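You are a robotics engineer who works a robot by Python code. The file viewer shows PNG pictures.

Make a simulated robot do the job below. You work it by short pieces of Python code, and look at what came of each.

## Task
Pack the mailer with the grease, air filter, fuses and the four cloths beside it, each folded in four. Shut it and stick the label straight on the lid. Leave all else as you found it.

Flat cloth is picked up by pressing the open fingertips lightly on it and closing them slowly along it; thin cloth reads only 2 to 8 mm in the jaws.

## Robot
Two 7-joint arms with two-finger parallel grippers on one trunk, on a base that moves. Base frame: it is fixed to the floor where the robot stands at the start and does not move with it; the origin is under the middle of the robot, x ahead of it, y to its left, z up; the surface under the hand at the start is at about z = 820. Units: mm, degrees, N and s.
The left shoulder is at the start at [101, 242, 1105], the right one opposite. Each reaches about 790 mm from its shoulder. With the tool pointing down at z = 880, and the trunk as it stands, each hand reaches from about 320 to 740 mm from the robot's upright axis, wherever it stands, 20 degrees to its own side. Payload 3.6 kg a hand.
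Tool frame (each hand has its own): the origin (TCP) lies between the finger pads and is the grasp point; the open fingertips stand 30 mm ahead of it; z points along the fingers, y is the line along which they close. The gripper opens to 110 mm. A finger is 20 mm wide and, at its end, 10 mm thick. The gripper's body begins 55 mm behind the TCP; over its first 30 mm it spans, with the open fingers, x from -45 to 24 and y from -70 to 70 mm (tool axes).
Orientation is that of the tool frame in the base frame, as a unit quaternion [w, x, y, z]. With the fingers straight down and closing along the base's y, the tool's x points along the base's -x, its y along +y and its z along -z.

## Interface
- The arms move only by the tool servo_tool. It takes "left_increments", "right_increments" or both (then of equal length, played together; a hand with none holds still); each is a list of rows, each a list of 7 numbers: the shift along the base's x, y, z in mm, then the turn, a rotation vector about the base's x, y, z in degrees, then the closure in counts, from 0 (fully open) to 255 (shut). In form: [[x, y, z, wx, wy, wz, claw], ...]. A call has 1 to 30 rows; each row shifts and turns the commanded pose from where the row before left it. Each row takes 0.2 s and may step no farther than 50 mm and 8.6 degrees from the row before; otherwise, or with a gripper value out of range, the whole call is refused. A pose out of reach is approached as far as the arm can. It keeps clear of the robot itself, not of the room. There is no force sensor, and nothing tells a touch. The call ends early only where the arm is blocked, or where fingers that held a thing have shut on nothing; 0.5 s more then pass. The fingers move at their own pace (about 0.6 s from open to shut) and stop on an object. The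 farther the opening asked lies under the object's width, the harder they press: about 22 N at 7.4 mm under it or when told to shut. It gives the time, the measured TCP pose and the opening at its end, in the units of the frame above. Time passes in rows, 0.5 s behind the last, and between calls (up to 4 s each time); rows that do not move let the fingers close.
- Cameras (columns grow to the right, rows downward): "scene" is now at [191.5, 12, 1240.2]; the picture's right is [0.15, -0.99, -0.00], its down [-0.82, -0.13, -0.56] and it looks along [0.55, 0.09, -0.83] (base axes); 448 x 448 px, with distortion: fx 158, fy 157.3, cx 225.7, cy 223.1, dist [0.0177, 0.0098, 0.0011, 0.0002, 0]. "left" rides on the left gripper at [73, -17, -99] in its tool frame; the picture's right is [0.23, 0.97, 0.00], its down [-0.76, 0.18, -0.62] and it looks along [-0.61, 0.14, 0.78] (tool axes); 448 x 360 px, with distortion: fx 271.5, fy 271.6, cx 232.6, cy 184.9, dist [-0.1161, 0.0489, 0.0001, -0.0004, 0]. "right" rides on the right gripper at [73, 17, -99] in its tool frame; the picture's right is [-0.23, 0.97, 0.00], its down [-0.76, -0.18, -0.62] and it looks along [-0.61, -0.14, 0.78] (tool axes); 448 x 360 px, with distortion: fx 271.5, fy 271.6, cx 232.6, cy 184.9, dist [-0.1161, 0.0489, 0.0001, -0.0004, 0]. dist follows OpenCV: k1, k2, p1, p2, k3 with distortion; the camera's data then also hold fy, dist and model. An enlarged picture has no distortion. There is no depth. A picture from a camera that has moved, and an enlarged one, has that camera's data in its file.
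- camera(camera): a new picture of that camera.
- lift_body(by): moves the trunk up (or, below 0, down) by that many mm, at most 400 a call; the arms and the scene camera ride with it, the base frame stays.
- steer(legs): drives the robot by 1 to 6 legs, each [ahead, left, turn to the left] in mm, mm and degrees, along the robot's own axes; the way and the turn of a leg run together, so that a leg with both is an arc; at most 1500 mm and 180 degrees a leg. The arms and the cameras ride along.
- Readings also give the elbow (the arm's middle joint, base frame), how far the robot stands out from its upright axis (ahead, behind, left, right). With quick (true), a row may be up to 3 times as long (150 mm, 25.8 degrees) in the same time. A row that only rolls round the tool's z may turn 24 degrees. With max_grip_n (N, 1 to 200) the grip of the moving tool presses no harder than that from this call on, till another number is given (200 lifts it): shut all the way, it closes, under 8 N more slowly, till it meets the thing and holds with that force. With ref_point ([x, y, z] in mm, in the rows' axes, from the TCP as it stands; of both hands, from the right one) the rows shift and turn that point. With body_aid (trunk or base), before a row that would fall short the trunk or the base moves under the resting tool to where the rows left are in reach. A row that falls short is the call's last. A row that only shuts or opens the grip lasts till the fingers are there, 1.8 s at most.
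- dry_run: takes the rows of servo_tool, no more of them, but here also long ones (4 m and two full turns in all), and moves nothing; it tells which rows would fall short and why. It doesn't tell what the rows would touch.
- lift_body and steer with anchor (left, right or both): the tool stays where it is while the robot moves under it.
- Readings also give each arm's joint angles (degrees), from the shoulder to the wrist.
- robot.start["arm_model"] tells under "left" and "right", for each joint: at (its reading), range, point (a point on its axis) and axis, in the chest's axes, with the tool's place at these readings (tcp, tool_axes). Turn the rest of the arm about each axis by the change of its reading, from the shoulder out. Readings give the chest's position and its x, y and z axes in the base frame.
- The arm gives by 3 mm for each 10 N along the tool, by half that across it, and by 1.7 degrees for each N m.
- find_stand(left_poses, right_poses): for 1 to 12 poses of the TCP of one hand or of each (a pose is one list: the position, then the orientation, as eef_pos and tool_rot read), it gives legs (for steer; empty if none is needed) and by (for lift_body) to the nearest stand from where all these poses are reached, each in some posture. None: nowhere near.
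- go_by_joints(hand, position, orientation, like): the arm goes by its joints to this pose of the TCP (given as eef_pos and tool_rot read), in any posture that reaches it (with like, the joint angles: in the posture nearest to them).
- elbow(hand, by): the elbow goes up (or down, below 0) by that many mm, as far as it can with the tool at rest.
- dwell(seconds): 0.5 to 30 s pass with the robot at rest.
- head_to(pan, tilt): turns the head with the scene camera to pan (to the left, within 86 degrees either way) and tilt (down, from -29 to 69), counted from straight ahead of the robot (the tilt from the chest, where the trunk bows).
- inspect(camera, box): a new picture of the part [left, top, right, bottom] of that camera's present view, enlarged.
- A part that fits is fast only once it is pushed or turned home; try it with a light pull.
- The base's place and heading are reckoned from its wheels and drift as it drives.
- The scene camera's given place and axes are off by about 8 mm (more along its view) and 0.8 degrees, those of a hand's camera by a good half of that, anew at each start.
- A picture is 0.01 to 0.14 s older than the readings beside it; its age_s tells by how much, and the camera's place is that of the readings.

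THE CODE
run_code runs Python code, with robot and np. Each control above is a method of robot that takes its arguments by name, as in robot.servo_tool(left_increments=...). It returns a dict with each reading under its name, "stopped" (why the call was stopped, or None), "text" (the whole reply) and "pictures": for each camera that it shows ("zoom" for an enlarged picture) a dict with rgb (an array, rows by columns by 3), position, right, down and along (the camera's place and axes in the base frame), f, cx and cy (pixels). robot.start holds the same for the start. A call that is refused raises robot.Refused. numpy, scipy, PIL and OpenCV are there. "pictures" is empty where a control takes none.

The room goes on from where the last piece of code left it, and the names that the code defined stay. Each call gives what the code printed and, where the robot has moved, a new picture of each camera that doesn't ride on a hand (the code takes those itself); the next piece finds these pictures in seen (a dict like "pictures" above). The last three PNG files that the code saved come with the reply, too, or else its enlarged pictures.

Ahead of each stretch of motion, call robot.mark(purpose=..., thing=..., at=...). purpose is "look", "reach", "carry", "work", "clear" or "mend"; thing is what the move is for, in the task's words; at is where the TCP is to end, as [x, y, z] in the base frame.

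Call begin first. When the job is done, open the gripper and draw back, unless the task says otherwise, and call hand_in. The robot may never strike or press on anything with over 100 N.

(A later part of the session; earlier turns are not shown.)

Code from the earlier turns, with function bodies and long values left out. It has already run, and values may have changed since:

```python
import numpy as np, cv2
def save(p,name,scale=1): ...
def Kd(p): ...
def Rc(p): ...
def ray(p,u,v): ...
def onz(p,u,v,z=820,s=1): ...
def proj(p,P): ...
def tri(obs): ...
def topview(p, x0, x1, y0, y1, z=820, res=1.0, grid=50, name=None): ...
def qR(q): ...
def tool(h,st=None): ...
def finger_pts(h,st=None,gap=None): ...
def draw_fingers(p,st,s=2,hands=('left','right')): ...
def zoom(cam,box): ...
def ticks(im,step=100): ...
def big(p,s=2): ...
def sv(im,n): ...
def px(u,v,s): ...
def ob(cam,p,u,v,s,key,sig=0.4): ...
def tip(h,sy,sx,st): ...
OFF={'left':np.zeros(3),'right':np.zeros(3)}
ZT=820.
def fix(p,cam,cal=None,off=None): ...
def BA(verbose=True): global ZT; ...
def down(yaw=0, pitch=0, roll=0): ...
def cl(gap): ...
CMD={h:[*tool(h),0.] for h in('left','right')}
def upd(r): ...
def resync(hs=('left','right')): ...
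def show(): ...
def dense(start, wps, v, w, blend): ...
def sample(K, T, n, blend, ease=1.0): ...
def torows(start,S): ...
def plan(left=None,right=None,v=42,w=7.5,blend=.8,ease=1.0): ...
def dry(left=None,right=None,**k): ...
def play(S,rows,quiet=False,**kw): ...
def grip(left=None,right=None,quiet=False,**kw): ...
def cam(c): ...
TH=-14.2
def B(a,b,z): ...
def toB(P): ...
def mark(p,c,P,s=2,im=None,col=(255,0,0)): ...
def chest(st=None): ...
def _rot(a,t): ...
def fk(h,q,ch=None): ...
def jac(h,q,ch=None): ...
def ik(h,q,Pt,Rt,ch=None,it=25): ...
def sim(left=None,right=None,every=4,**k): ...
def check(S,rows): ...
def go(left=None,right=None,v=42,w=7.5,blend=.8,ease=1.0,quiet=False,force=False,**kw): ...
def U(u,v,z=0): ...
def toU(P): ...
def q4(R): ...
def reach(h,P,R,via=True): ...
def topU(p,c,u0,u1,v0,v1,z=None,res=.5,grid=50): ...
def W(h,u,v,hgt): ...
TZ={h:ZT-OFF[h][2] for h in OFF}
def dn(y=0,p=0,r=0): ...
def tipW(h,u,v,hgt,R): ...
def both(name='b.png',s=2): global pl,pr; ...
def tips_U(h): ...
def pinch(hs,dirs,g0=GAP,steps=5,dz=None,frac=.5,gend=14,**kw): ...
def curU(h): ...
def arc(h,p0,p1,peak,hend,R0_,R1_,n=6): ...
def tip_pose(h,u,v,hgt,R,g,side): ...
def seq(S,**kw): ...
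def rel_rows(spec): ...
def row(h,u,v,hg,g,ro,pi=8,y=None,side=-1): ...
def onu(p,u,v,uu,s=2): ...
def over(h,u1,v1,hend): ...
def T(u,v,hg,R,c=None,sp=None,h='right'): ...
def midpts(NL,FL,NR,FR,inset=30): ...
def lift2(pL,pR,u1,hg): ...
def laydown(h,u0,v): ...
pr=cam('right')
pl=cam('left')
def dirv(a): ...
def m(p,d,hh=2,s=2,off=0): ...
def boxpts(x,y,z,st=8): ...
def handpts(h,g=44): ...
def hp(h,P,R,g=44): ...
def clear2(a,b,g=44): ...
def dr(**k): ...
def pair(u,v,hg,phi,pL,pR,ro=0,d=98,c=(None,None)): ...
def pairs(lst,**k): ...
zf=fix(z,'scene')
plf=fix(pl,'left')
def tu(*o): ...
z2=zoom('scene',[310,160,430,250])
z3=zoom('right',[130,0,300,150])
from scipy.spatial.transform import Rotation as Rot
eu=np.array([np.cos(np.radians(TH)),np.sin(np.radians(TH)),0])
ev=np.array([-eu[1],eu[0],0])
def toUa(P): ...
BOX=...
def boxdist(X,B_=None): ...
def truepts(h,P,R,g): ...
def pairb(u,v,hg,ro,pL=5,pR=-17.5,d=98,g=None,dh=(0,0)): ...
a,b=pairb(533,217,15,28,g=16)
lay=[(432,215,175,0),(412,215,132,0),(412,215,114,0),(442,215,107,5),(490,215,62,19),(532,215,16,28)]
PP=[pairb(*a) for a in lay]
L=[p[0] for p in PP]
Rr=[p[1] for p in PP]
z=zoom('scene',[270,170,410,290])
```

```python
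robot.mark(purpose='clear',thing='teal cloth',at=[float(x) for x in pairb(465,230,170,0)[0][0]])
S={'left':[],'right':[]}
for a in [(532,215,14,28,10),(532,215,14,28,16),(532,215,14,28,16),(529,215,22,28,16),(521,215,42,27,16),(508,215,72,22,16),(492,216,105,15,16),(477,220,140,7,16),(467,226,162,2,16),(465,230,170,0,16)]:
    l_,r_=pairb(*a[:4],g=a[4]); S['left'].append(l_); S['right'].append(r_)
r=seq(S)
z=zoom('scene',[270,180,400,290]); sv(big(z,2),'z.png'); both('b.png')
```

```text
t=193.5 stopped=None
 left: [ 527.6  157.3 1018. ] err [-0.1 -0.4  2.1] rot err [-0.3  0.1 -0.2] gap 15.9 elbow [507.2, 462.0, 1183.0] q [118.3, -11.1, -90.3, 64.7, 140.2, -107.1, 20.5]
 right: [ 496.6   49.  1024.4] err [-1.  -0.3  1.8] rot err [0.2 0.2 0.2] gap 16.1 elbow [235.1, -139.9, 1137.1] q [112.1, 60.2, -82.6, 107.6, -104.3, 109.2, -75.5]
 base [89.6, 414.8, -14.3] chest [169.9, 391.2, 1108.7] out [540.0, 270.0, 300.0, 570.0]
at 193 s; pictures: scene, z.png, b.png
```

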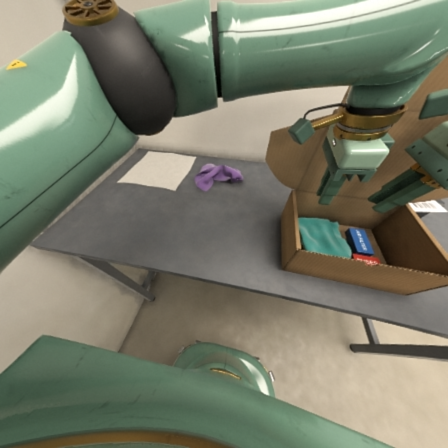

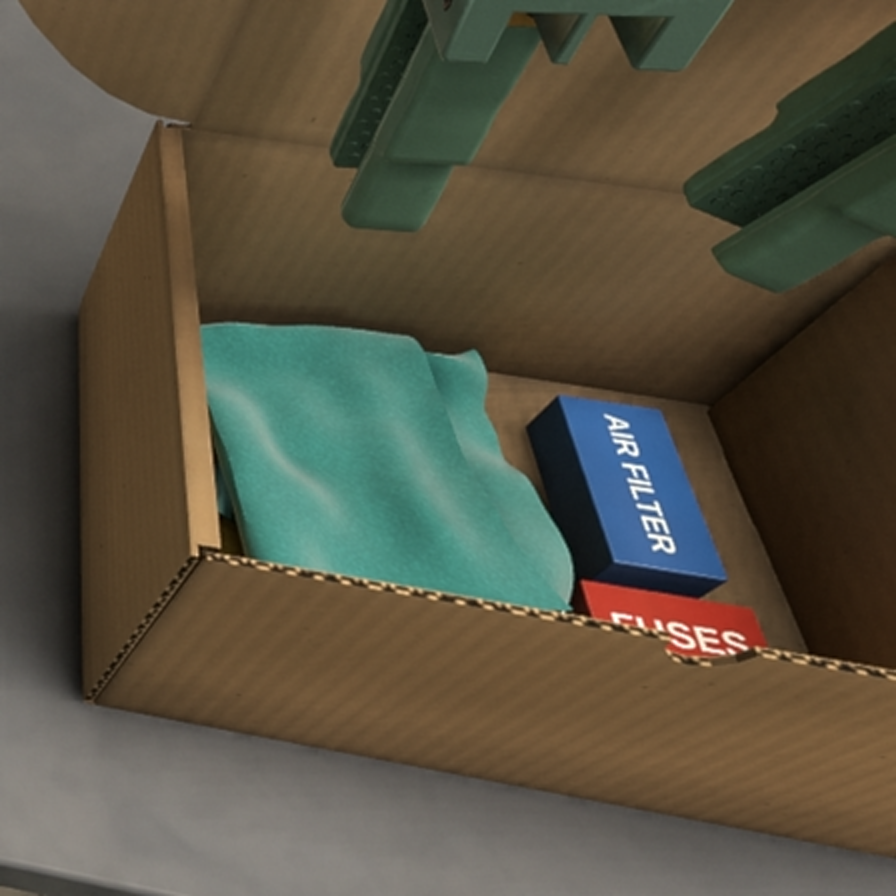

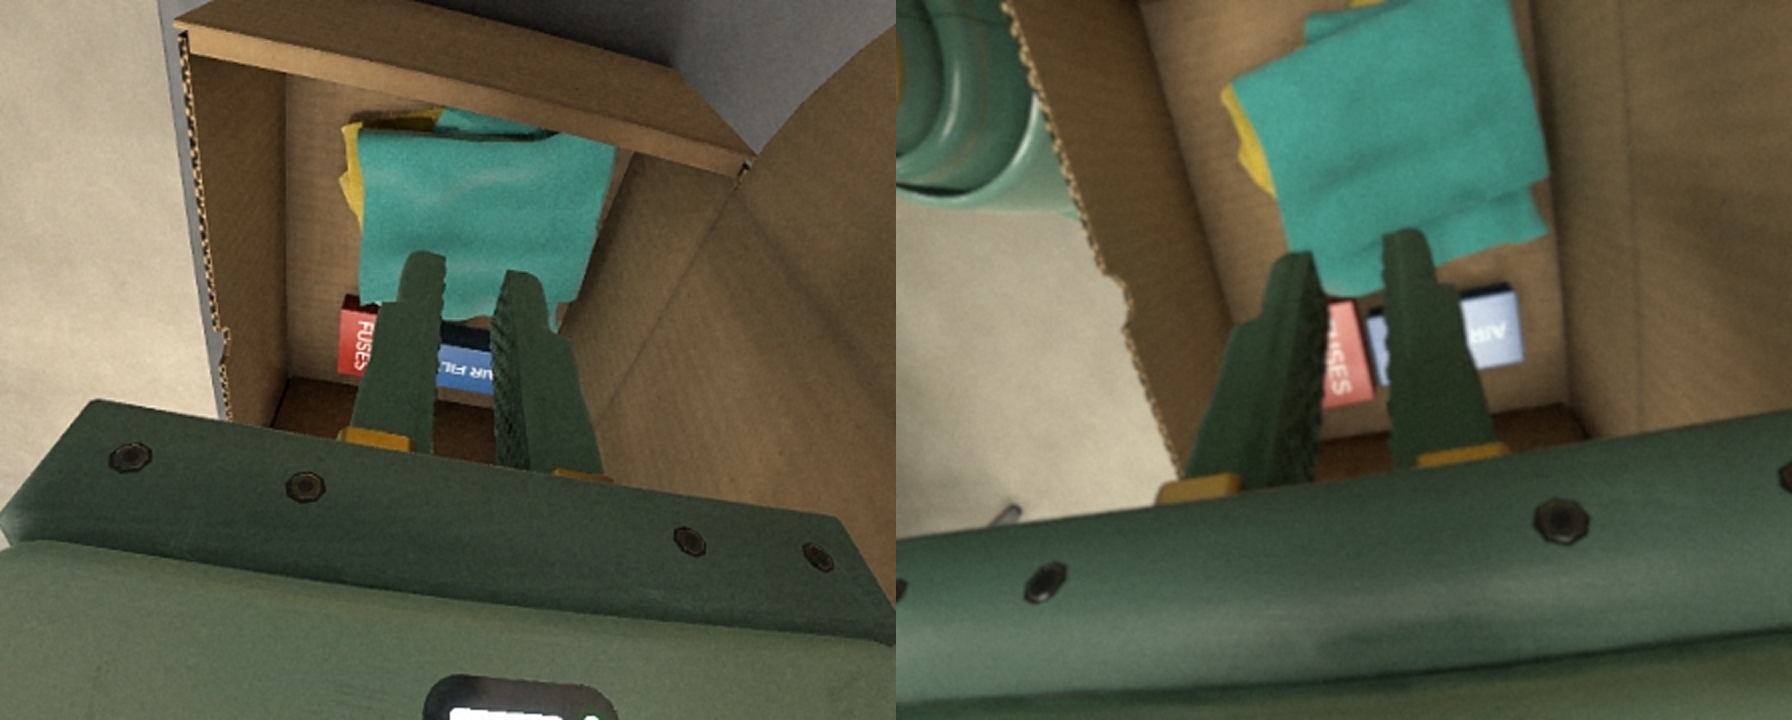

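```python
prf=fix(pr,'right'); plf=fix(pl,'left')
m(prf,dict(NL=(1229,83),bl=(1308,14),FRt=(1549,176),FRb=(1546,235),mid=(1350,297),yel=(1222,93),yel2=(1238,160)),hh=14,off=896)
m(plf,dict(NL=(358,133),bl=(445,108),FL=(614,146),NR=(360,303),FRt=(577,298)),hh=14)
z=zoom('scene',[105,130,255,220]); sv(big(z,2),'z.png'); sv(topU(z,'scene',560,900,440,1010,res=0.6),'t.png')
```

```text
NL [407. 261.]; bl [453. 283.]; FRt [557. 185.]; FRb [552. 155.]; mid [444. 141.]; yel [402. 258.]; yel2 [401. 224.]; 
NL [415. 255.]; bl [457. 277.]; FL [547. 279.]; NR [426. 144.]; FRt [562. 181.];
at 193 s; pictures: z.png, t.png
```

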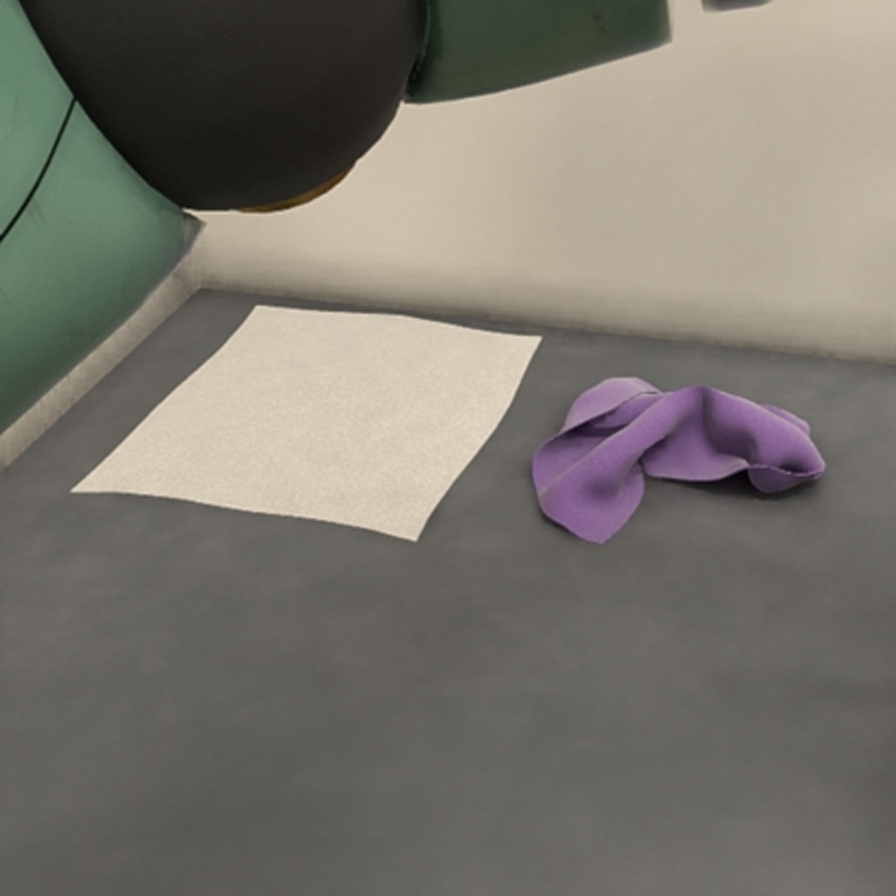

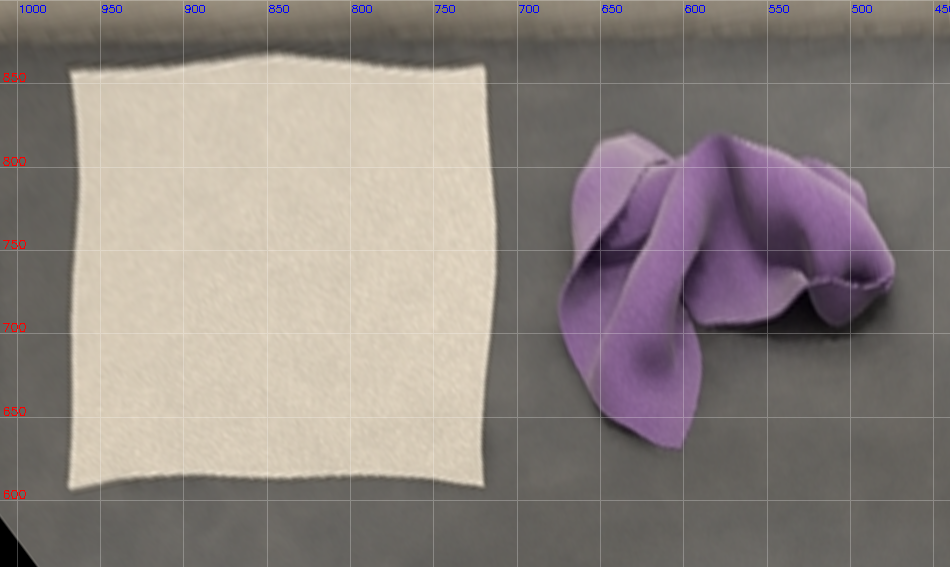

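```python
L=[T(465,400,175,dn(-70,2),cl(44),h='left'),T(520,540,150,dn(-35,0),cl(44),h='left'),T(630,612,85,dn(-15,0),cl(44),h='left')]
Rr=[T(455,270,175,dn(-90,-10),cl(44),h='right'),T(445,370,170,dn(-90,-3),cl(44),h='right'),T(440,420,150,dn(-90,0),cl(44),h='right')]
print([round(float(clear2(a,b)),1) for a,b in zip(L,Rr)])
robot.mark(purpose='reach',thing='purple cloth',at=[float(x) for x in W('left',645,620,0)])
r=go(left=L,right=Rr,v=40)
z=zoom('scene',[180,140,260,210]); sv(big(z,2),'z.png'); pl=cam('left'); sv(big(pl,3),'l.png')
```

```text
[13.1, 36.7, 112.5]
t=196.6 stopped=None
 left: [762.1 439.1 932.4] err [ 0.1 -0.1  1.4] rot err [-0.1  0.1 -0.1] gap 43.9 elbow [557.1, 643.0, 1152.9] q [114.1, 23.4, -108.6, 62.0, 136.3, -99.3, 51.5]
 right: [ 526.7  296.6 1005.8] err [-0.8 -1.   1.8] rot err [-0.1 -0.1 -0. ] gap 44.1 elbow [409.0, 32.9, 1173.9] q [115.8, 13.7, -87.7, 99.4, -114.7, 114.0, -41.7]
 base [89.6, 414.8, -14.3] chest [169.9, 391.5, 1108.7] out [700.0, 270.0, 420.0, 340.0]
at 197 s; pictures: scene, z.png, l.png
```

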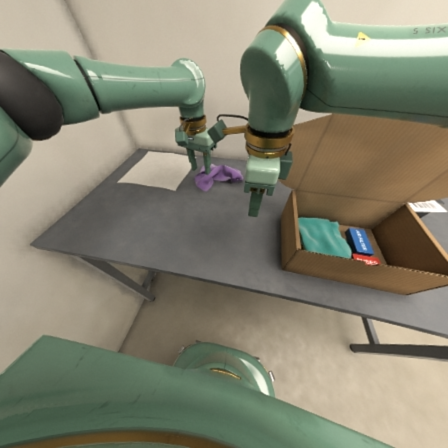

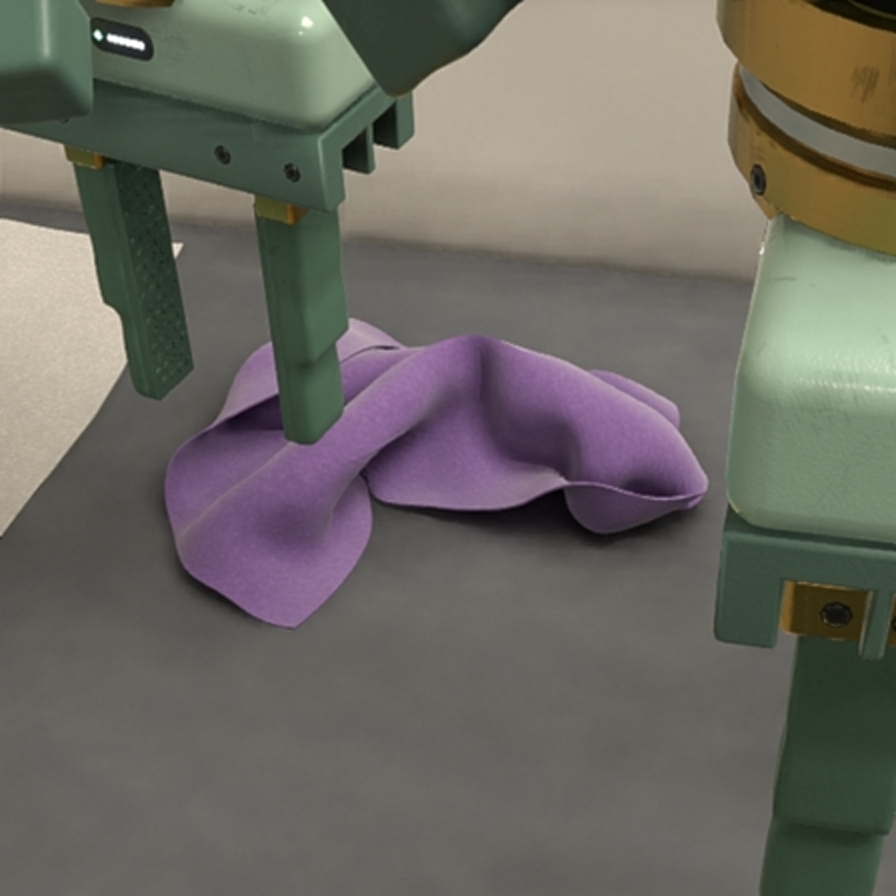

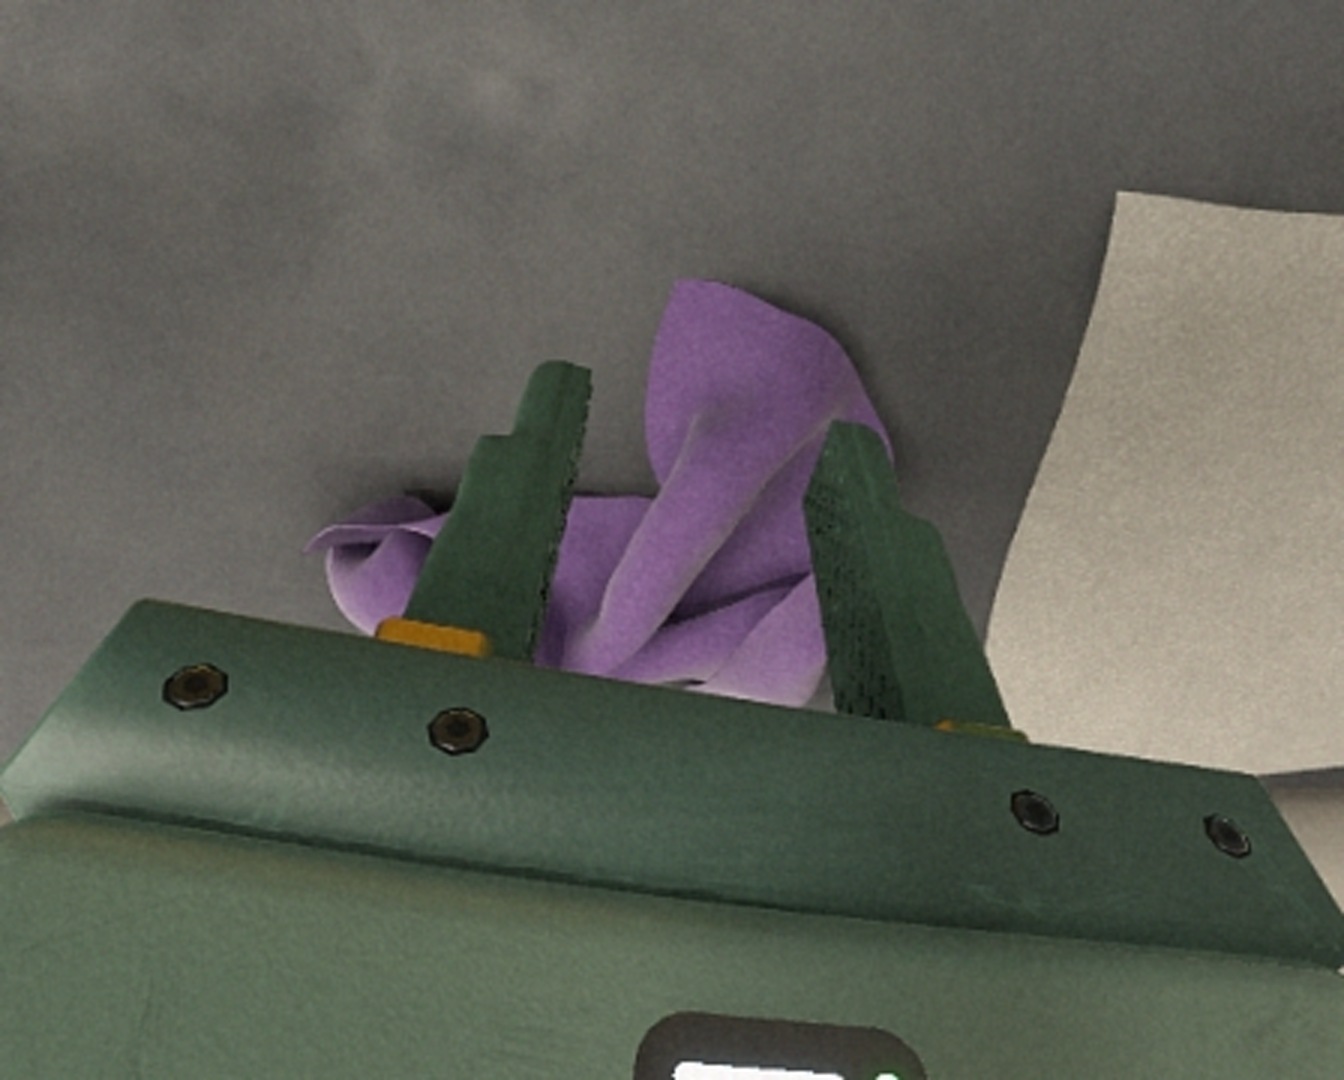

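```python
plf=fix(pl,'left'); zf=fix(z,'scene')
m(plf,dict(A=(679,280),ab1=(657,340),ab2=(646,405),ab3=(660,485),ad1=(735,287),ad2=(820,326),ad3=(862,390)),hh=2,s=3)
m(zf,dict(A=(296,627),ab1=(345,575),ab2=(372,520),ad1=(262,622),ad2=(185,570),ad3=(166,490)),hh=2)
print(tu((plf,679,280,3),(zf,296,627,2)), tu((plf,820,326,3),(zf,188,572,2)), 'B',tu((plf,305,550,3),(zf,704,497,2)), 'dimple',tu((plf,697,410,3),(zf,325,530,2)))
z2=zoom('left',[90,130,190,220]); sv(big(z2,2),'z2.png')
z3=zoom('scene',[220,160,250,190]); sv(big(z3,2),'z3.png')
sv(topU(pl,'left',590,790,460,700,res=0.3),'t.png')
```

```text
A [629. 605.]; ab1 [646. 598.]; ab2 [667. 593.]; ab3 [696. 596.]; ad1 [632. 620.]; ad2 [644. 644.]; ad3 [664. 658.]; 
A [631. 601.]; ab1 [662. 592.]; ab2 [694. 590.]; ad1 [631. 613.]; ad2 [652. 648.]; ad3 [695. 670.]; 
(array([631., 603.,   1.]), [2.3, 2.3]) (array([640., 642.,  12.]), [0.7, 0.7]) B (array([713., 473.,  13.]), [3.3, 3.3]) dimple (array([667., 605.,  12.]), [5.1, 5.1])
at 197 s; pictures: z2.png, z3.png, t.png
```

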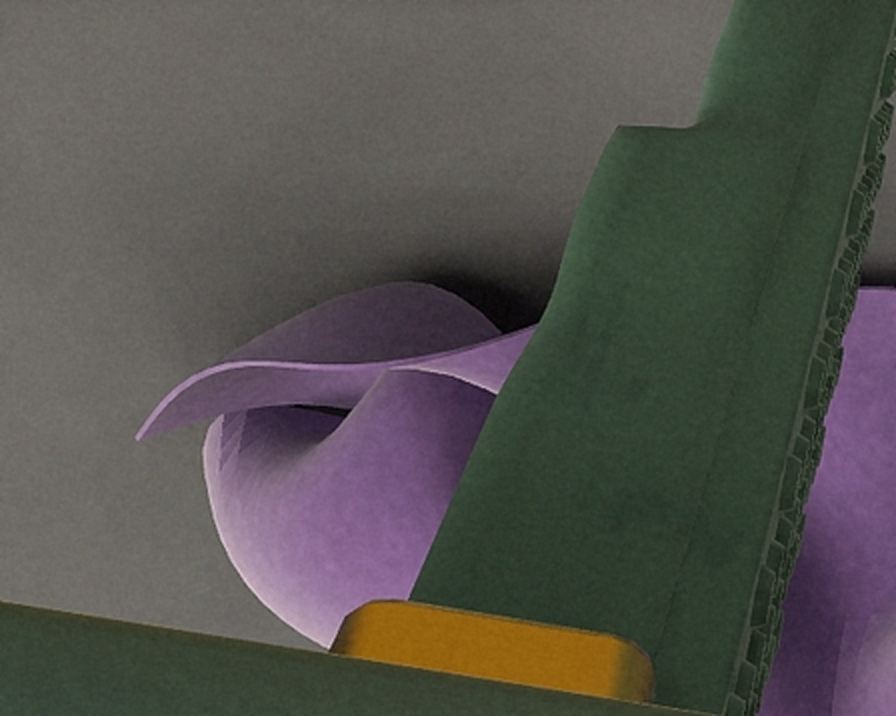

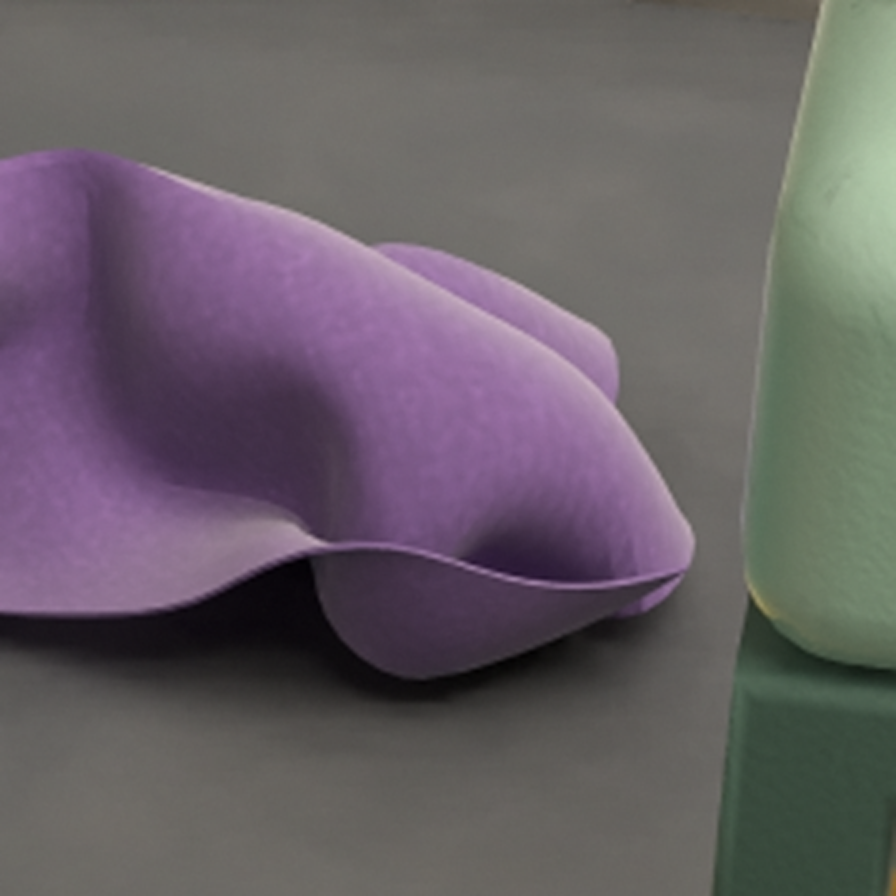

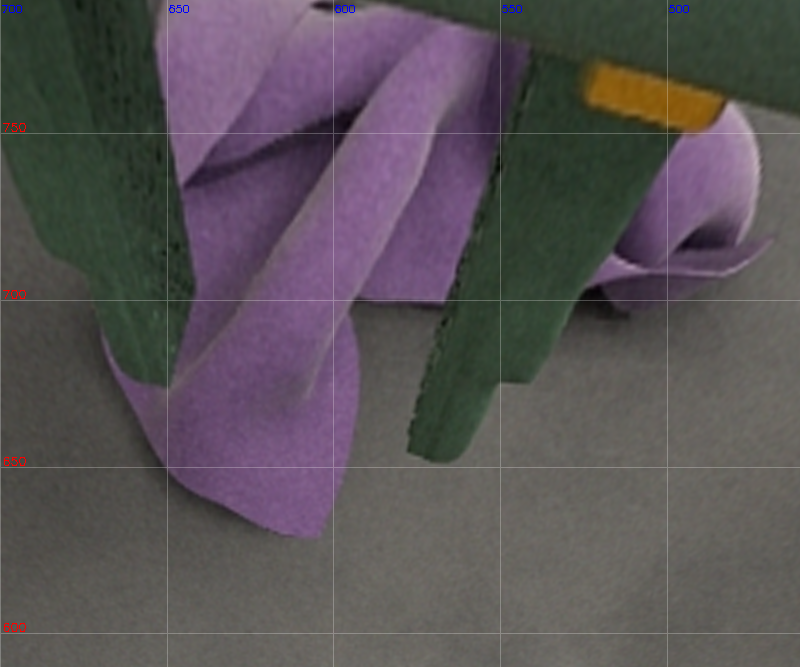

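```python
c=np.array([630,604])+29*np.array([np.cos(np.radians(72)),np.sin(np.radians(72))])+16*np.array([np.cos(np.radians(-18)),np.sin(np.radians(-18))])
print(c, dirv(72)@eu, dirv(72)@ev)
RA=dn(-18)
robot.mark(purpose='reach',thing='purple cloth',at=[float(x) for x in W('left',c[0],c[1],0)])
r=go(left=[T(c[0]-3,c[1]-1,35,RA,cl(40),h='left'),T(c[0],c[1],10,RA,cl(40),14,h='left'),T(c[0],c[1],-2.3,RA,cl(40),8,h='left')],v=24)
pl0=cam('left')
r=pinch(['left'],{'left':dirv(72)},g0=40)
pl=cam('left'); sv(np.hstack([big(pl0,2),big(pl,2)]),'b.png')
```

```text
[654.2 626.6] 0.30901699437494745 0.9510565162951536
t=198.3 stopped=None
 left: [788.3 447.1 844.9] err [-0.7 -0.3  1.2] rot err [ 0.   0.  -0.2] gap 40.9 elbow [561.9, 618.1, 1097.0] q [103.5, 19.1, -108.4, 49.1, 129.5, -91.2, 37.6]
 right: [ 526.6  296.5 1005.8] err [-0.9 -1.1  1.8] rot err [-0.1 -0.1 -0. ] gap 44.1 elbow [409.0, 32.9, 1173.9] q [115.9, 13.7, -87.7, 99.4, -114.7, 114.1, -41.7]
 base [89.6, 414.8, -14.3] chest [170.2, 391.4, 1108.2] out [730.0, 270.0, 390.0, 340.0]
t=200.3 stopped=None
 left: [798.5 463.  845.5] err [-0.3 -0.1  1.8] rot err [ 0.   0.1 -0.2] gap 2.2 elbow [562.0, 619.2, 1093.0] q [102.7, 19.4, -107.4, 45.3, 130.0, -92.5, 34.3]
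 right: [ 526.4  296.5 1005.8] err [-1.1 -1.1  1.8] rot err [-0.1 -0.1 -0. ] gap 44.1 elbow [409.2, 33.0, 1172.9] q [115.9, 13.7, -87.7, 99.4, -114.7, 114.1, -41.7]
 base [89.6, 414.8, -14.3] chest [170.0, 391.5, 1108.2] out [730.0, 270.0, 390.0, 340.0]
at 201 s; pictures: scene, b.png
```

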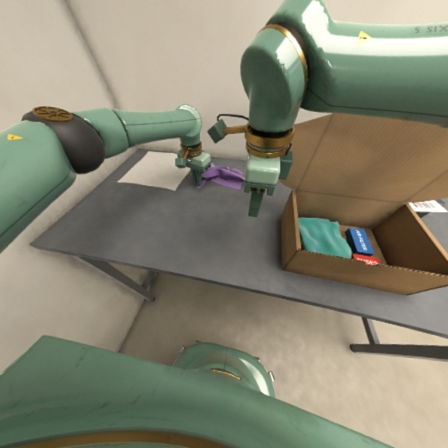

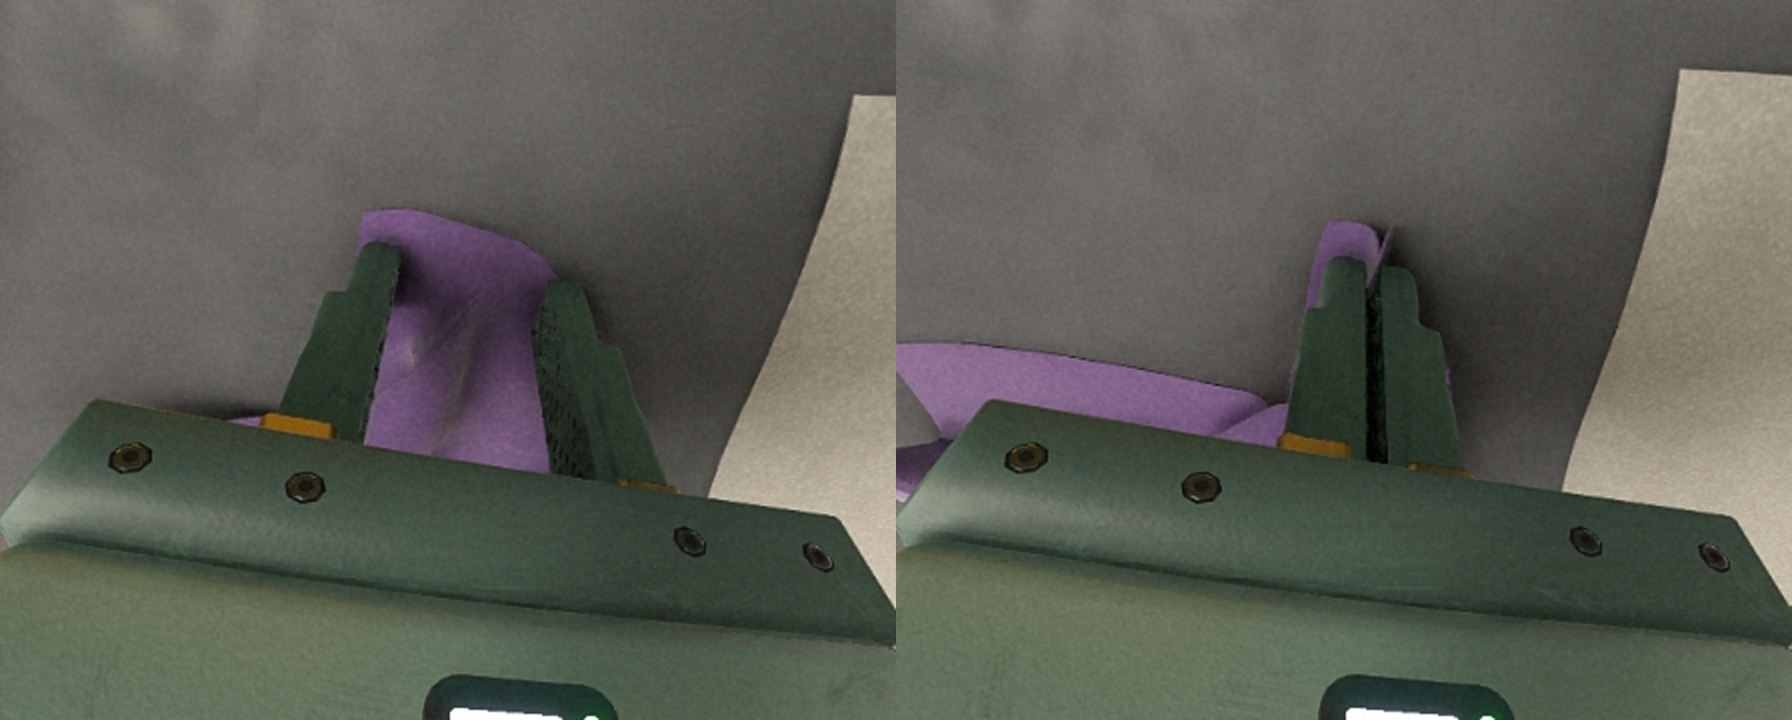

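```python
z=zoom('scene',[180,140,260,210]); sv(big(z,2),'z.png'); sv(topU(z,'scene',590,850,420,720,res=0.35),'t.png'); print(tips_U('left'))
```

```text
[[659.2 643.  818.9]
 [659.9 645.1 818.9]]
at 201 s; pictures: z.png, t.png
```

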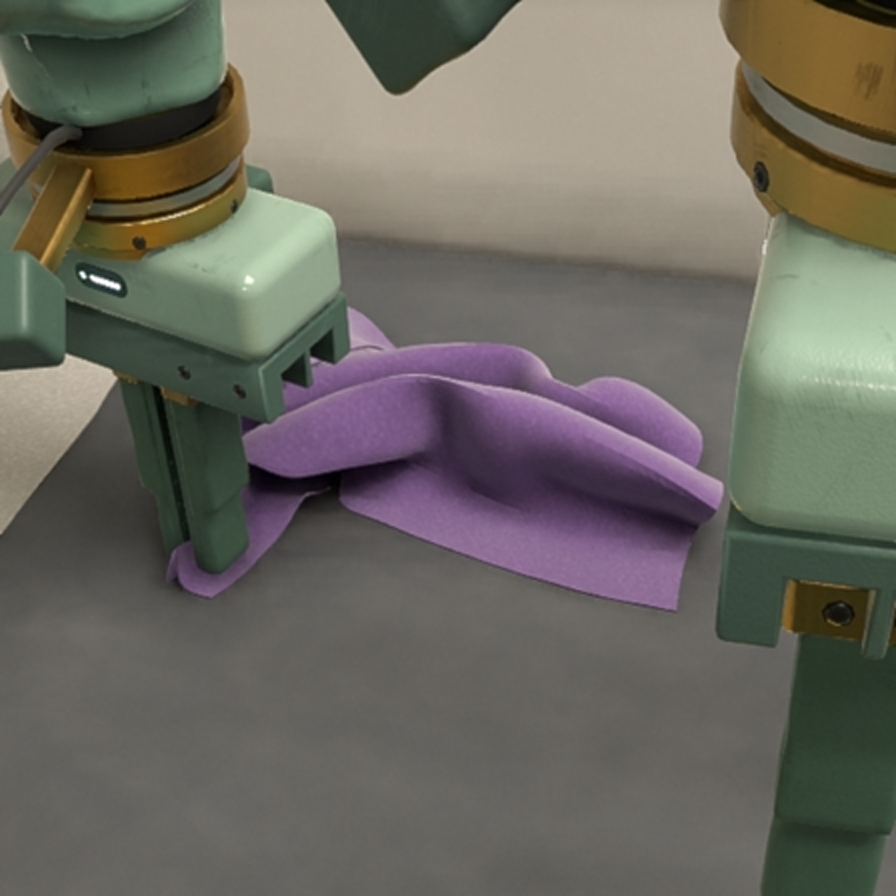

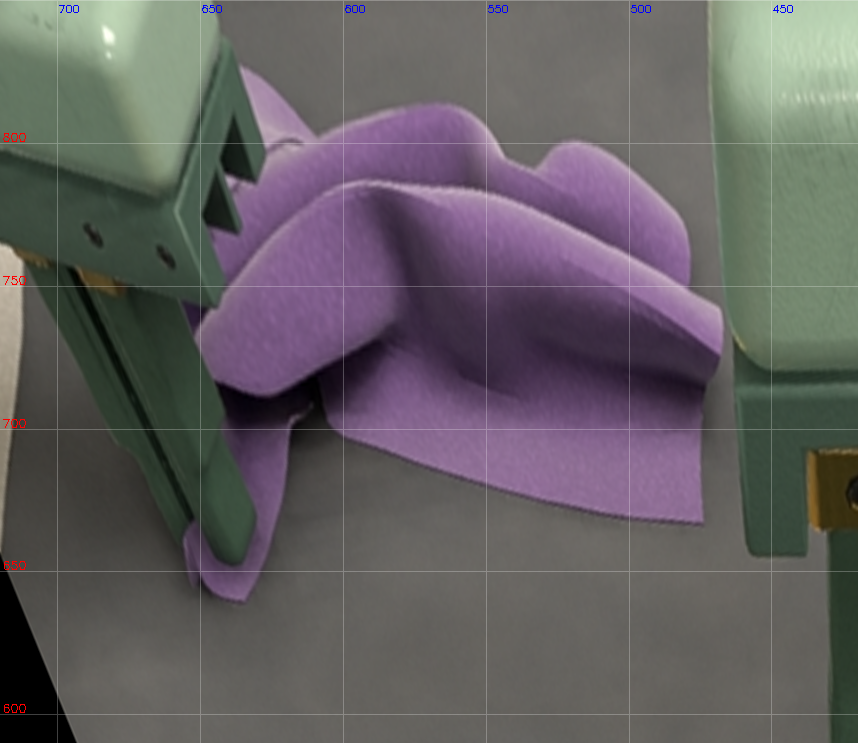

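```python
for u,v,y in [(700,489,-85),(620,500,-60),(590,530,-40),(570,540,-30),(550,560,-30),(540,550,-20)]:
    print(u,v,dr(right=[T(u-20,v-20,60,dn(y)),T(u,v,0,dn(y))])[:170])
for u,v,hh in [(355,570,100),(365,620,100),(345,560,60)]:
    print(u,v,dr(left=[T(600,630,40,dn(-18),h='left'),T(u,v,hh,dn(-20),h='left')])[:170])
```

```text
700 489 right hand would fall short: row 6, 7, 8, 9 (row 6: joint 2 at its end (1 is at the shoulder); short by 26.0 mm and 0.0 degrees; no clear posture reaches the last pose fr
620 500 right hand would fall short: row 7, 8 (row 7: joint 2 at its end (1 is at the shoulder); short by 20.0 mm and 0.0 degrees; the last pose is in reach with the trunk moved 
590 530 right hand would fall short: row 9, 10 (row 9: joint 2 at its end (1 is at the shoulder); short by 9.0 mm and 0.0 degrees; the last pose is in reach with the trunk moved 
570 540 right hand would fall short: row 11 (row 11: joint 2 at its end (1 is at the shoulder); short by 7.0 mm and 0.0 degrees; the last pose is in reach with the trunk moved by
550 560 right hand would fall short: row 11 (row 11: joint 2 at its end (1 is at the shoulder); short by 11.0 mm and 0.0 degrees; the last pose is in reach with the trunk moved b
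540 550 every row is in reach
355 570 every row is in reach
365 620 every row is in reach
345 560 every row is in reach
at 201 s; pictures: scene
```

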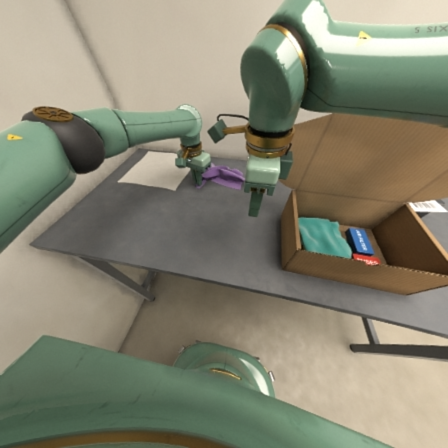

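```python
import io,contextlib
def drf(**k):
    b=io.StringIO()
    with contextlib.redirect_stdout(b): r=dry(**k)
    return r['text']
for u,v,y in [(700,489,-85),(620,500,-60),(590,530,-40)]:
    print(u,v,drf(right=[T(u-20,v-20,60,dn(y)),T(u,v,0,dn(y))]))
def pose(w):
    q=w[1].as_quat(); return [float(x) for x in w[0]]+[float(q[3]),float(q[0]),float(q[1]),float(q[2])]
print(robot.find_stand(left_poses=[pose(T(659,644,0,dn(-18),h='left'))],right_poses=[pose(T(700,489,0,dn(-85)))])['text'])
```

```text
700 489 right hand would fall short: row 6, 7, 8, 9 (row 6: joint 2 at its end (1 is at the shoulder); short by 26.0 mm and 0.0 degrees; no clear posture reaches the last pose from here; it does with the base 100.0 mm ahead and 0.0 to the left and the trunk moved by -150.0; with body_aid the robot looks for a place from which the rows are in reach)
620 500 right hand would fall short: row 7, 8 (row 7: joint 2 at its end (1 is at the shoulder); short by 20.0 mm and 0.0 degrees; the last pose is in reach with the trunk moved by -50.0 mm; with body_aid the robot looks for a place from which the rows are in reach)
590 530 right hand would fall short: row 9, 10 (row 9: joint 2 at its end (1 is at the shoulder); short by 9.0 mm and 0.0 degrees; the last pose is in reach with the trunk moved by -50.0 mm; with body_aid the robot looks for a place from which the rows are in reach)
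legs: [[150.0, 150.0, 0.0]]
by: 0.0
at 201 s; pictures: scene
```

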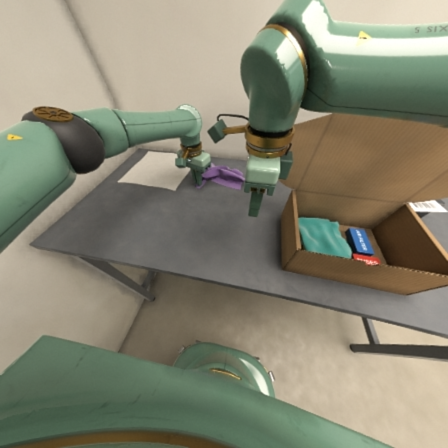

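```python
L=[T(650,642,18,dn(-20),h='left'),T(590,634,45,dn(-26),h='left'),T(480,616,75,dn(-28),h='left'),T(362,596,90,dn(-24),h='left')]
print([round(float(clear2(a,CMD['right'])),1) for a in L])
robot.mark(purpose='carry',thing='purple cloth',at=[float(x) for x in L[-1][0]])
r=go(left=L,v=28)
z=zoom('scene',[140,140,280,260]); sv(big(z,2),'z.png'); both('b.png')
```

```text
[158.2, 107.4, 43.0, 50.8]
t=203.9 stopped=None
 left: [497.9 489.8 937.6] err [-0.3  0.4  1.6] rot err [-0.1 -0.1  0.1] gap 2.2 elbow [506.2, 770.0, 1203.9] q [131.7, 46.5, -115.8, 135.6, 126.3, -87.3, 84.9]
 right: [ 526.5  296.6 1005.8] err [-1.  -1.   1.8] rot err [-0.1 -0.1 -0. ] gap 44.1 elbow [409.2, 33.0, 1172.9] q [115.9, 13.7, -87.6, 99.4, -114.7, 114.1, -41.7]
 base [89.7, 414.8, -14.3] chest [170.1, 391.5, 1108.0] out [510.0, 270.0, 520.0, 340.0]
at 204 s; pictures: scene, z.png, b.png
```

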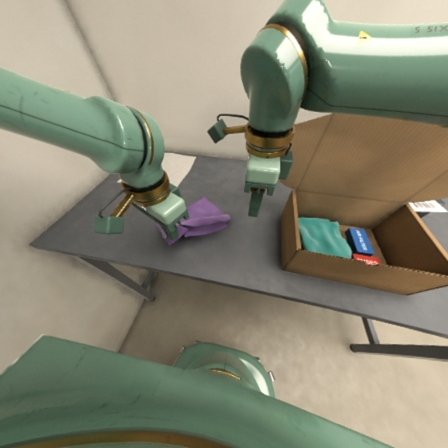

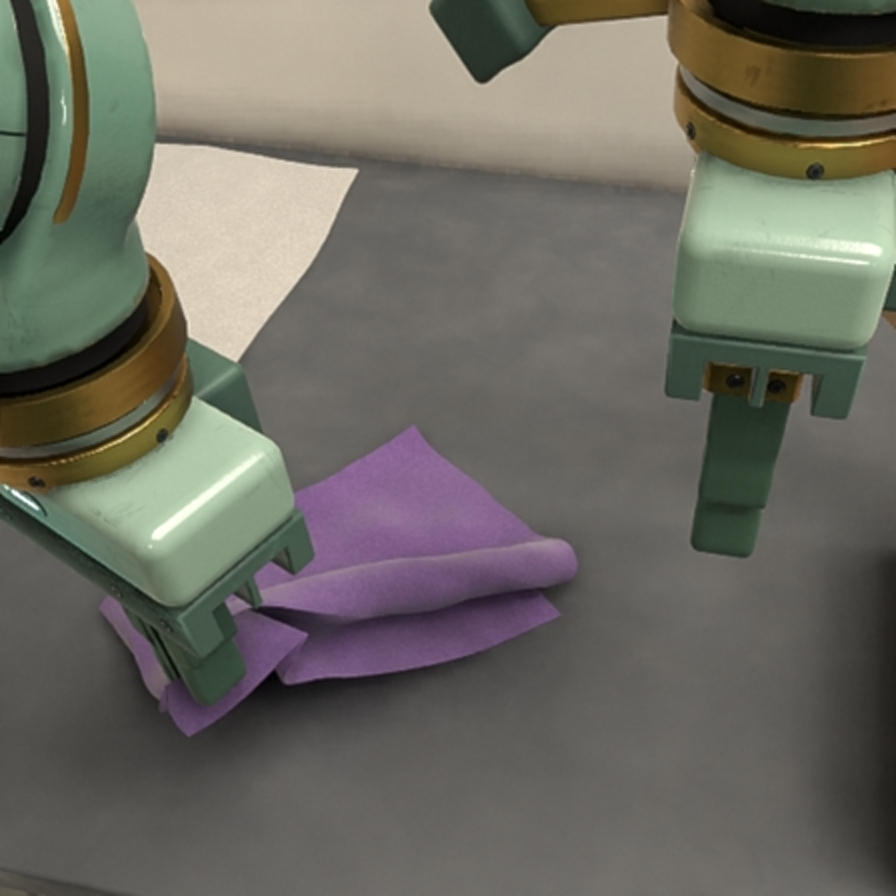

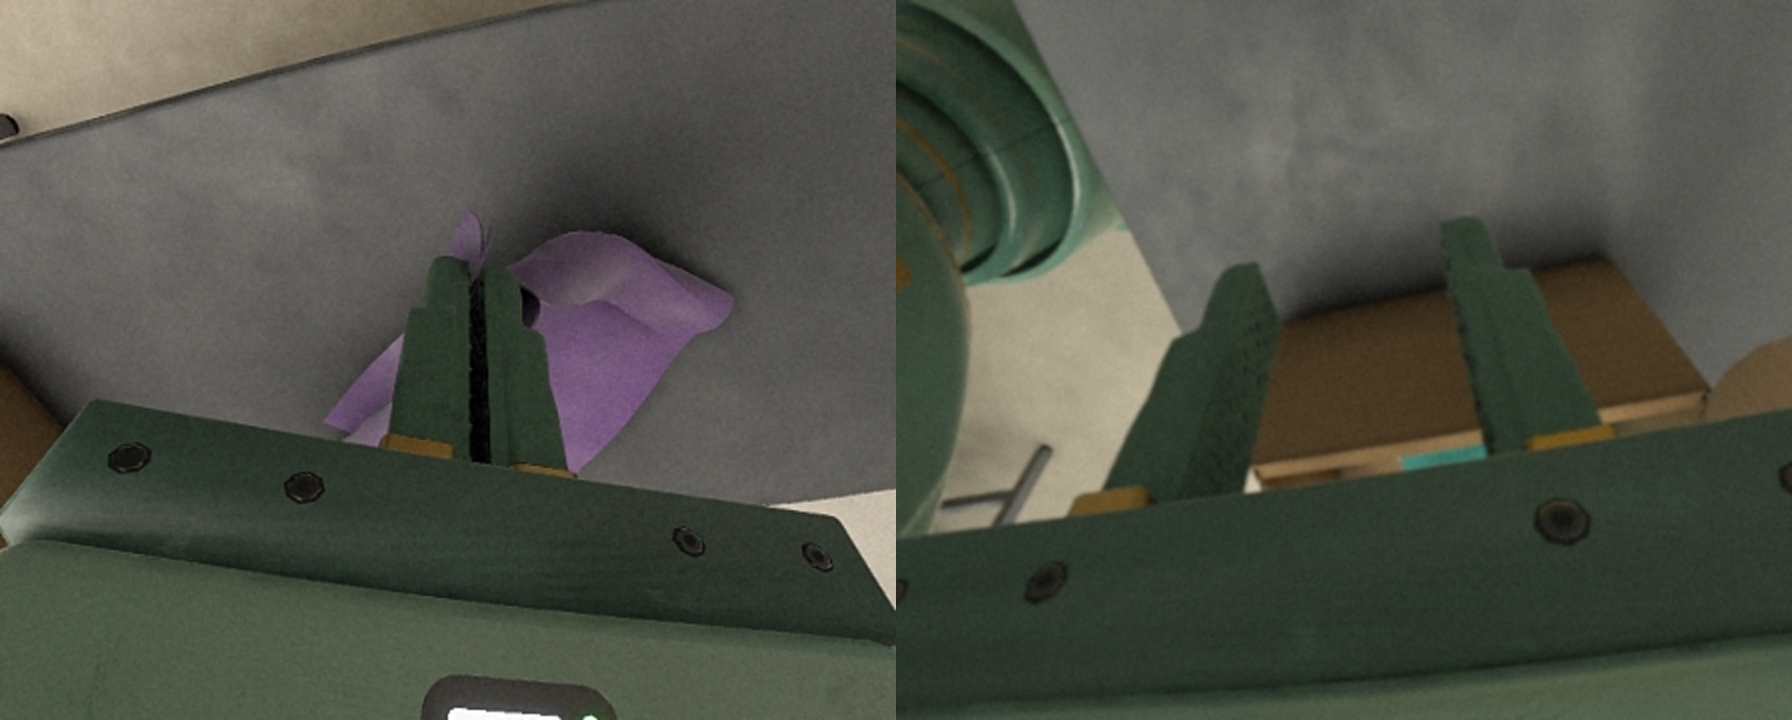

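```python
zf=fix(z,'scene'); plf=fix(pl,'left')
m(zf,dict(B=(560,616),bc1=(543,592),ab1=(500,642),ab2=(440,664),ab3=(370,677),C=(415,426),bc3=(540,537)))
print(tu((zf,560,616,2),(plf,324,420,2)))
z2=zoom('scene',[200,200,240,240]); sv(big(z2,2),'z2.png')
z3=zoom('left',[150,150,220,230]); sv(big(z3,2),'z3.png')
sv(topU(z,'scene',400,640,440,720,res=0.33),'t.png')
```

```text
B [482. 487.]; bc1 [495. 498.]; ab1 [460. 512.]; ab2 [441. 537.]; ab3 [427. 568.]; C [599. 597.]; bc3 [531. 508.]; 
(array([484., 487.,  -2.]), [0.7, 0.7])
at 204 s; pictures: z2.png, z3.png, t.png
```

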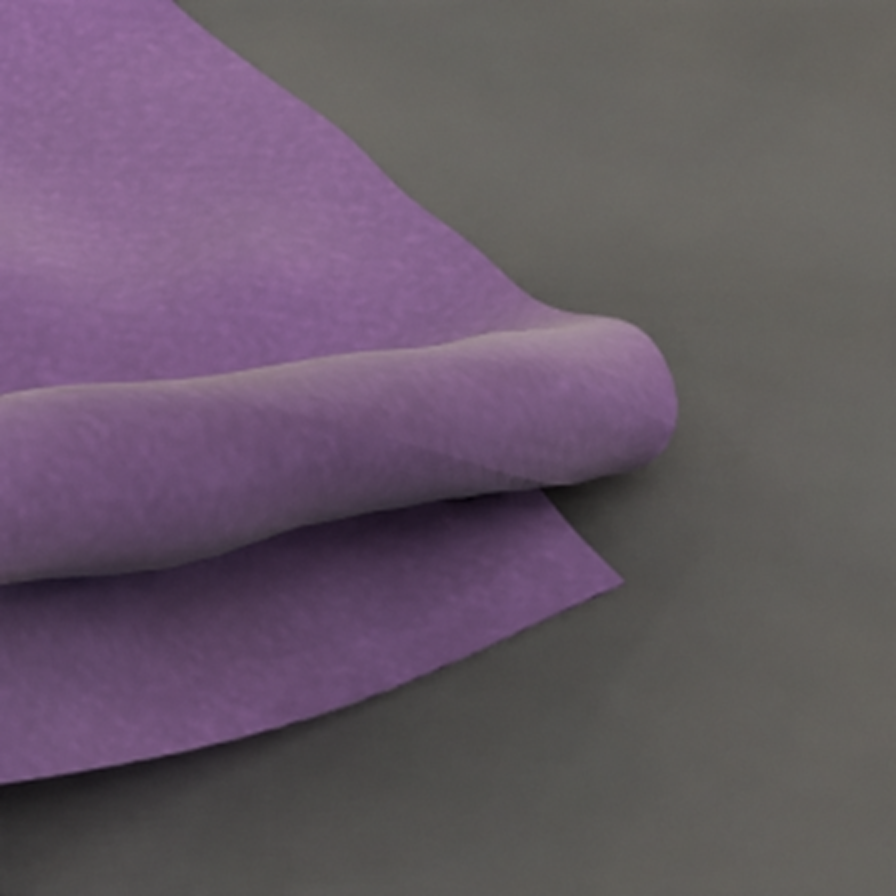

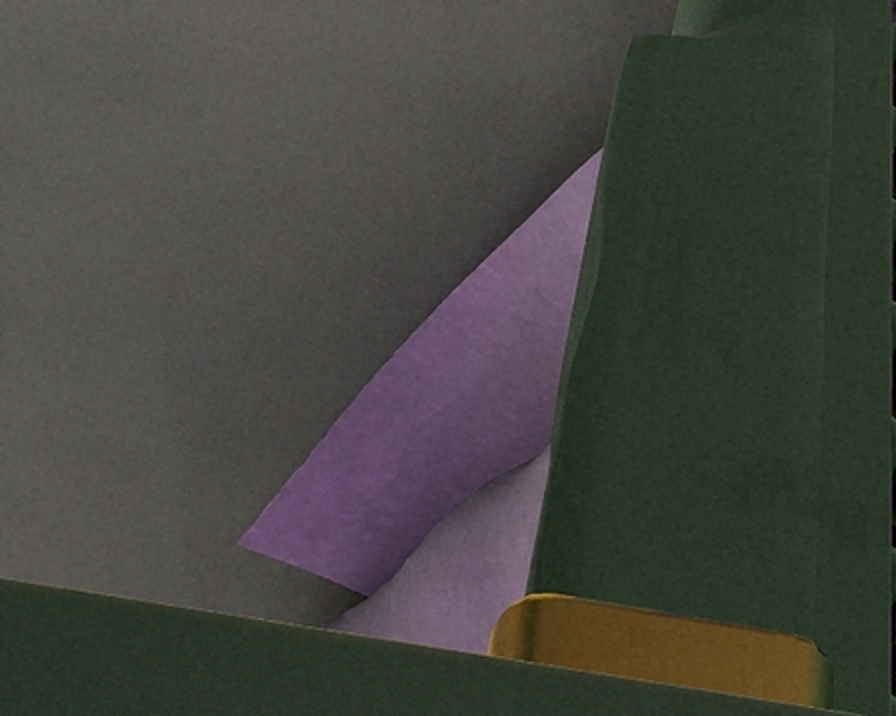

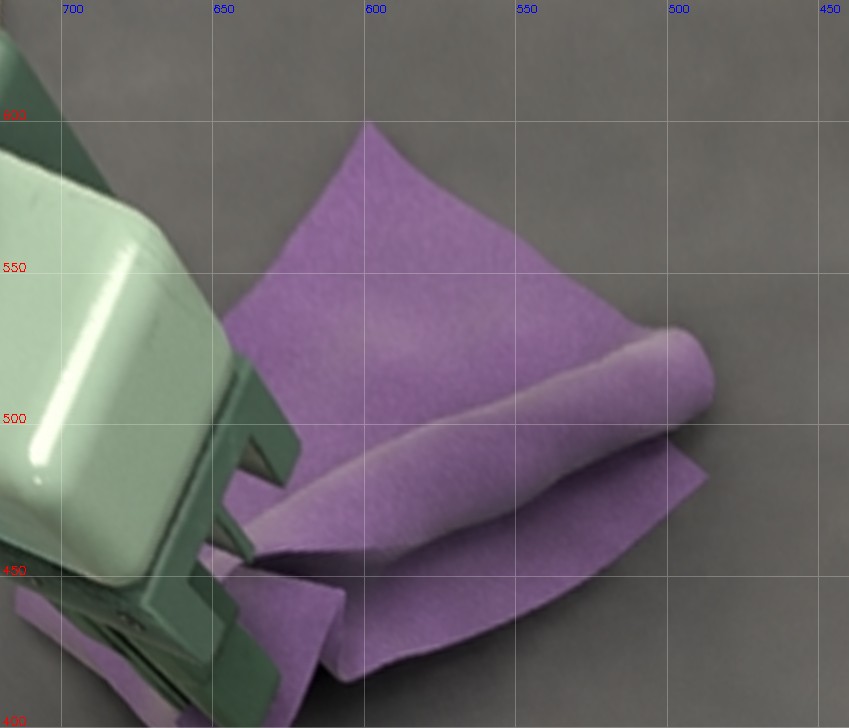

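```python
d2=lambda a: np.array([np.cos(np.radians(a)),np.sin(np.radians(a))])
B0=np.array([483,487.])+16*d2(131); RB=dn(-49)
pp=lambda s,hh,sp=None: T(*(B0+s*d2(41)),hh,RB,cl(36),sp)
Rr=[T(445,450,80,dn(-65),cl(36)),pp(-31,28),pp(-23,6.5,14),pp(26,5.5,14)]
print([round(float(clear2(CMD['left'],b,36)),1) for b in Rr])
robot.mark(purpose='reach',thing='purple cloth',at=[float(x) for x in Rr[-1][0]])
r=go(right=Rr,v=30,blend=.5)
z=zoom('scene',[180,185,250,255]); sv(big(z,2),'z.png'); pr=cam('right'); sv(big(pr,3),'r.png')
```

```text
[22.9, 3.3, 13.1, 22.2]
t=206.7 stopped=None
 left: [498.1 489.8 937.5] err [-0.1  0.4  1.5] rot err [-0.1 -0.1  0. ] gap 2.2 elbow [505.9, 769.0, 1204.0] q [131.7, 46.5, -115.8, 135.6, 126.3, -87.3, 84.9]
 right: [600.1 376.9 861. ] err [-1.5 -1.1  1.5] rot err [0.1 0.1 0. ] gap 34.9 elbow [441.0, 138.9, 1099.0] q [103.2, -6.8, -100.5, 70.0, -115.3, 96.1, -83.9]
 base [89.6, 414.8, -14.3] chest [170.2, 391.5, 1108.0] out [560.0, 270.0, 520.0, 300.0]
at 207 s; pictures: scene, z.png, r.png
```

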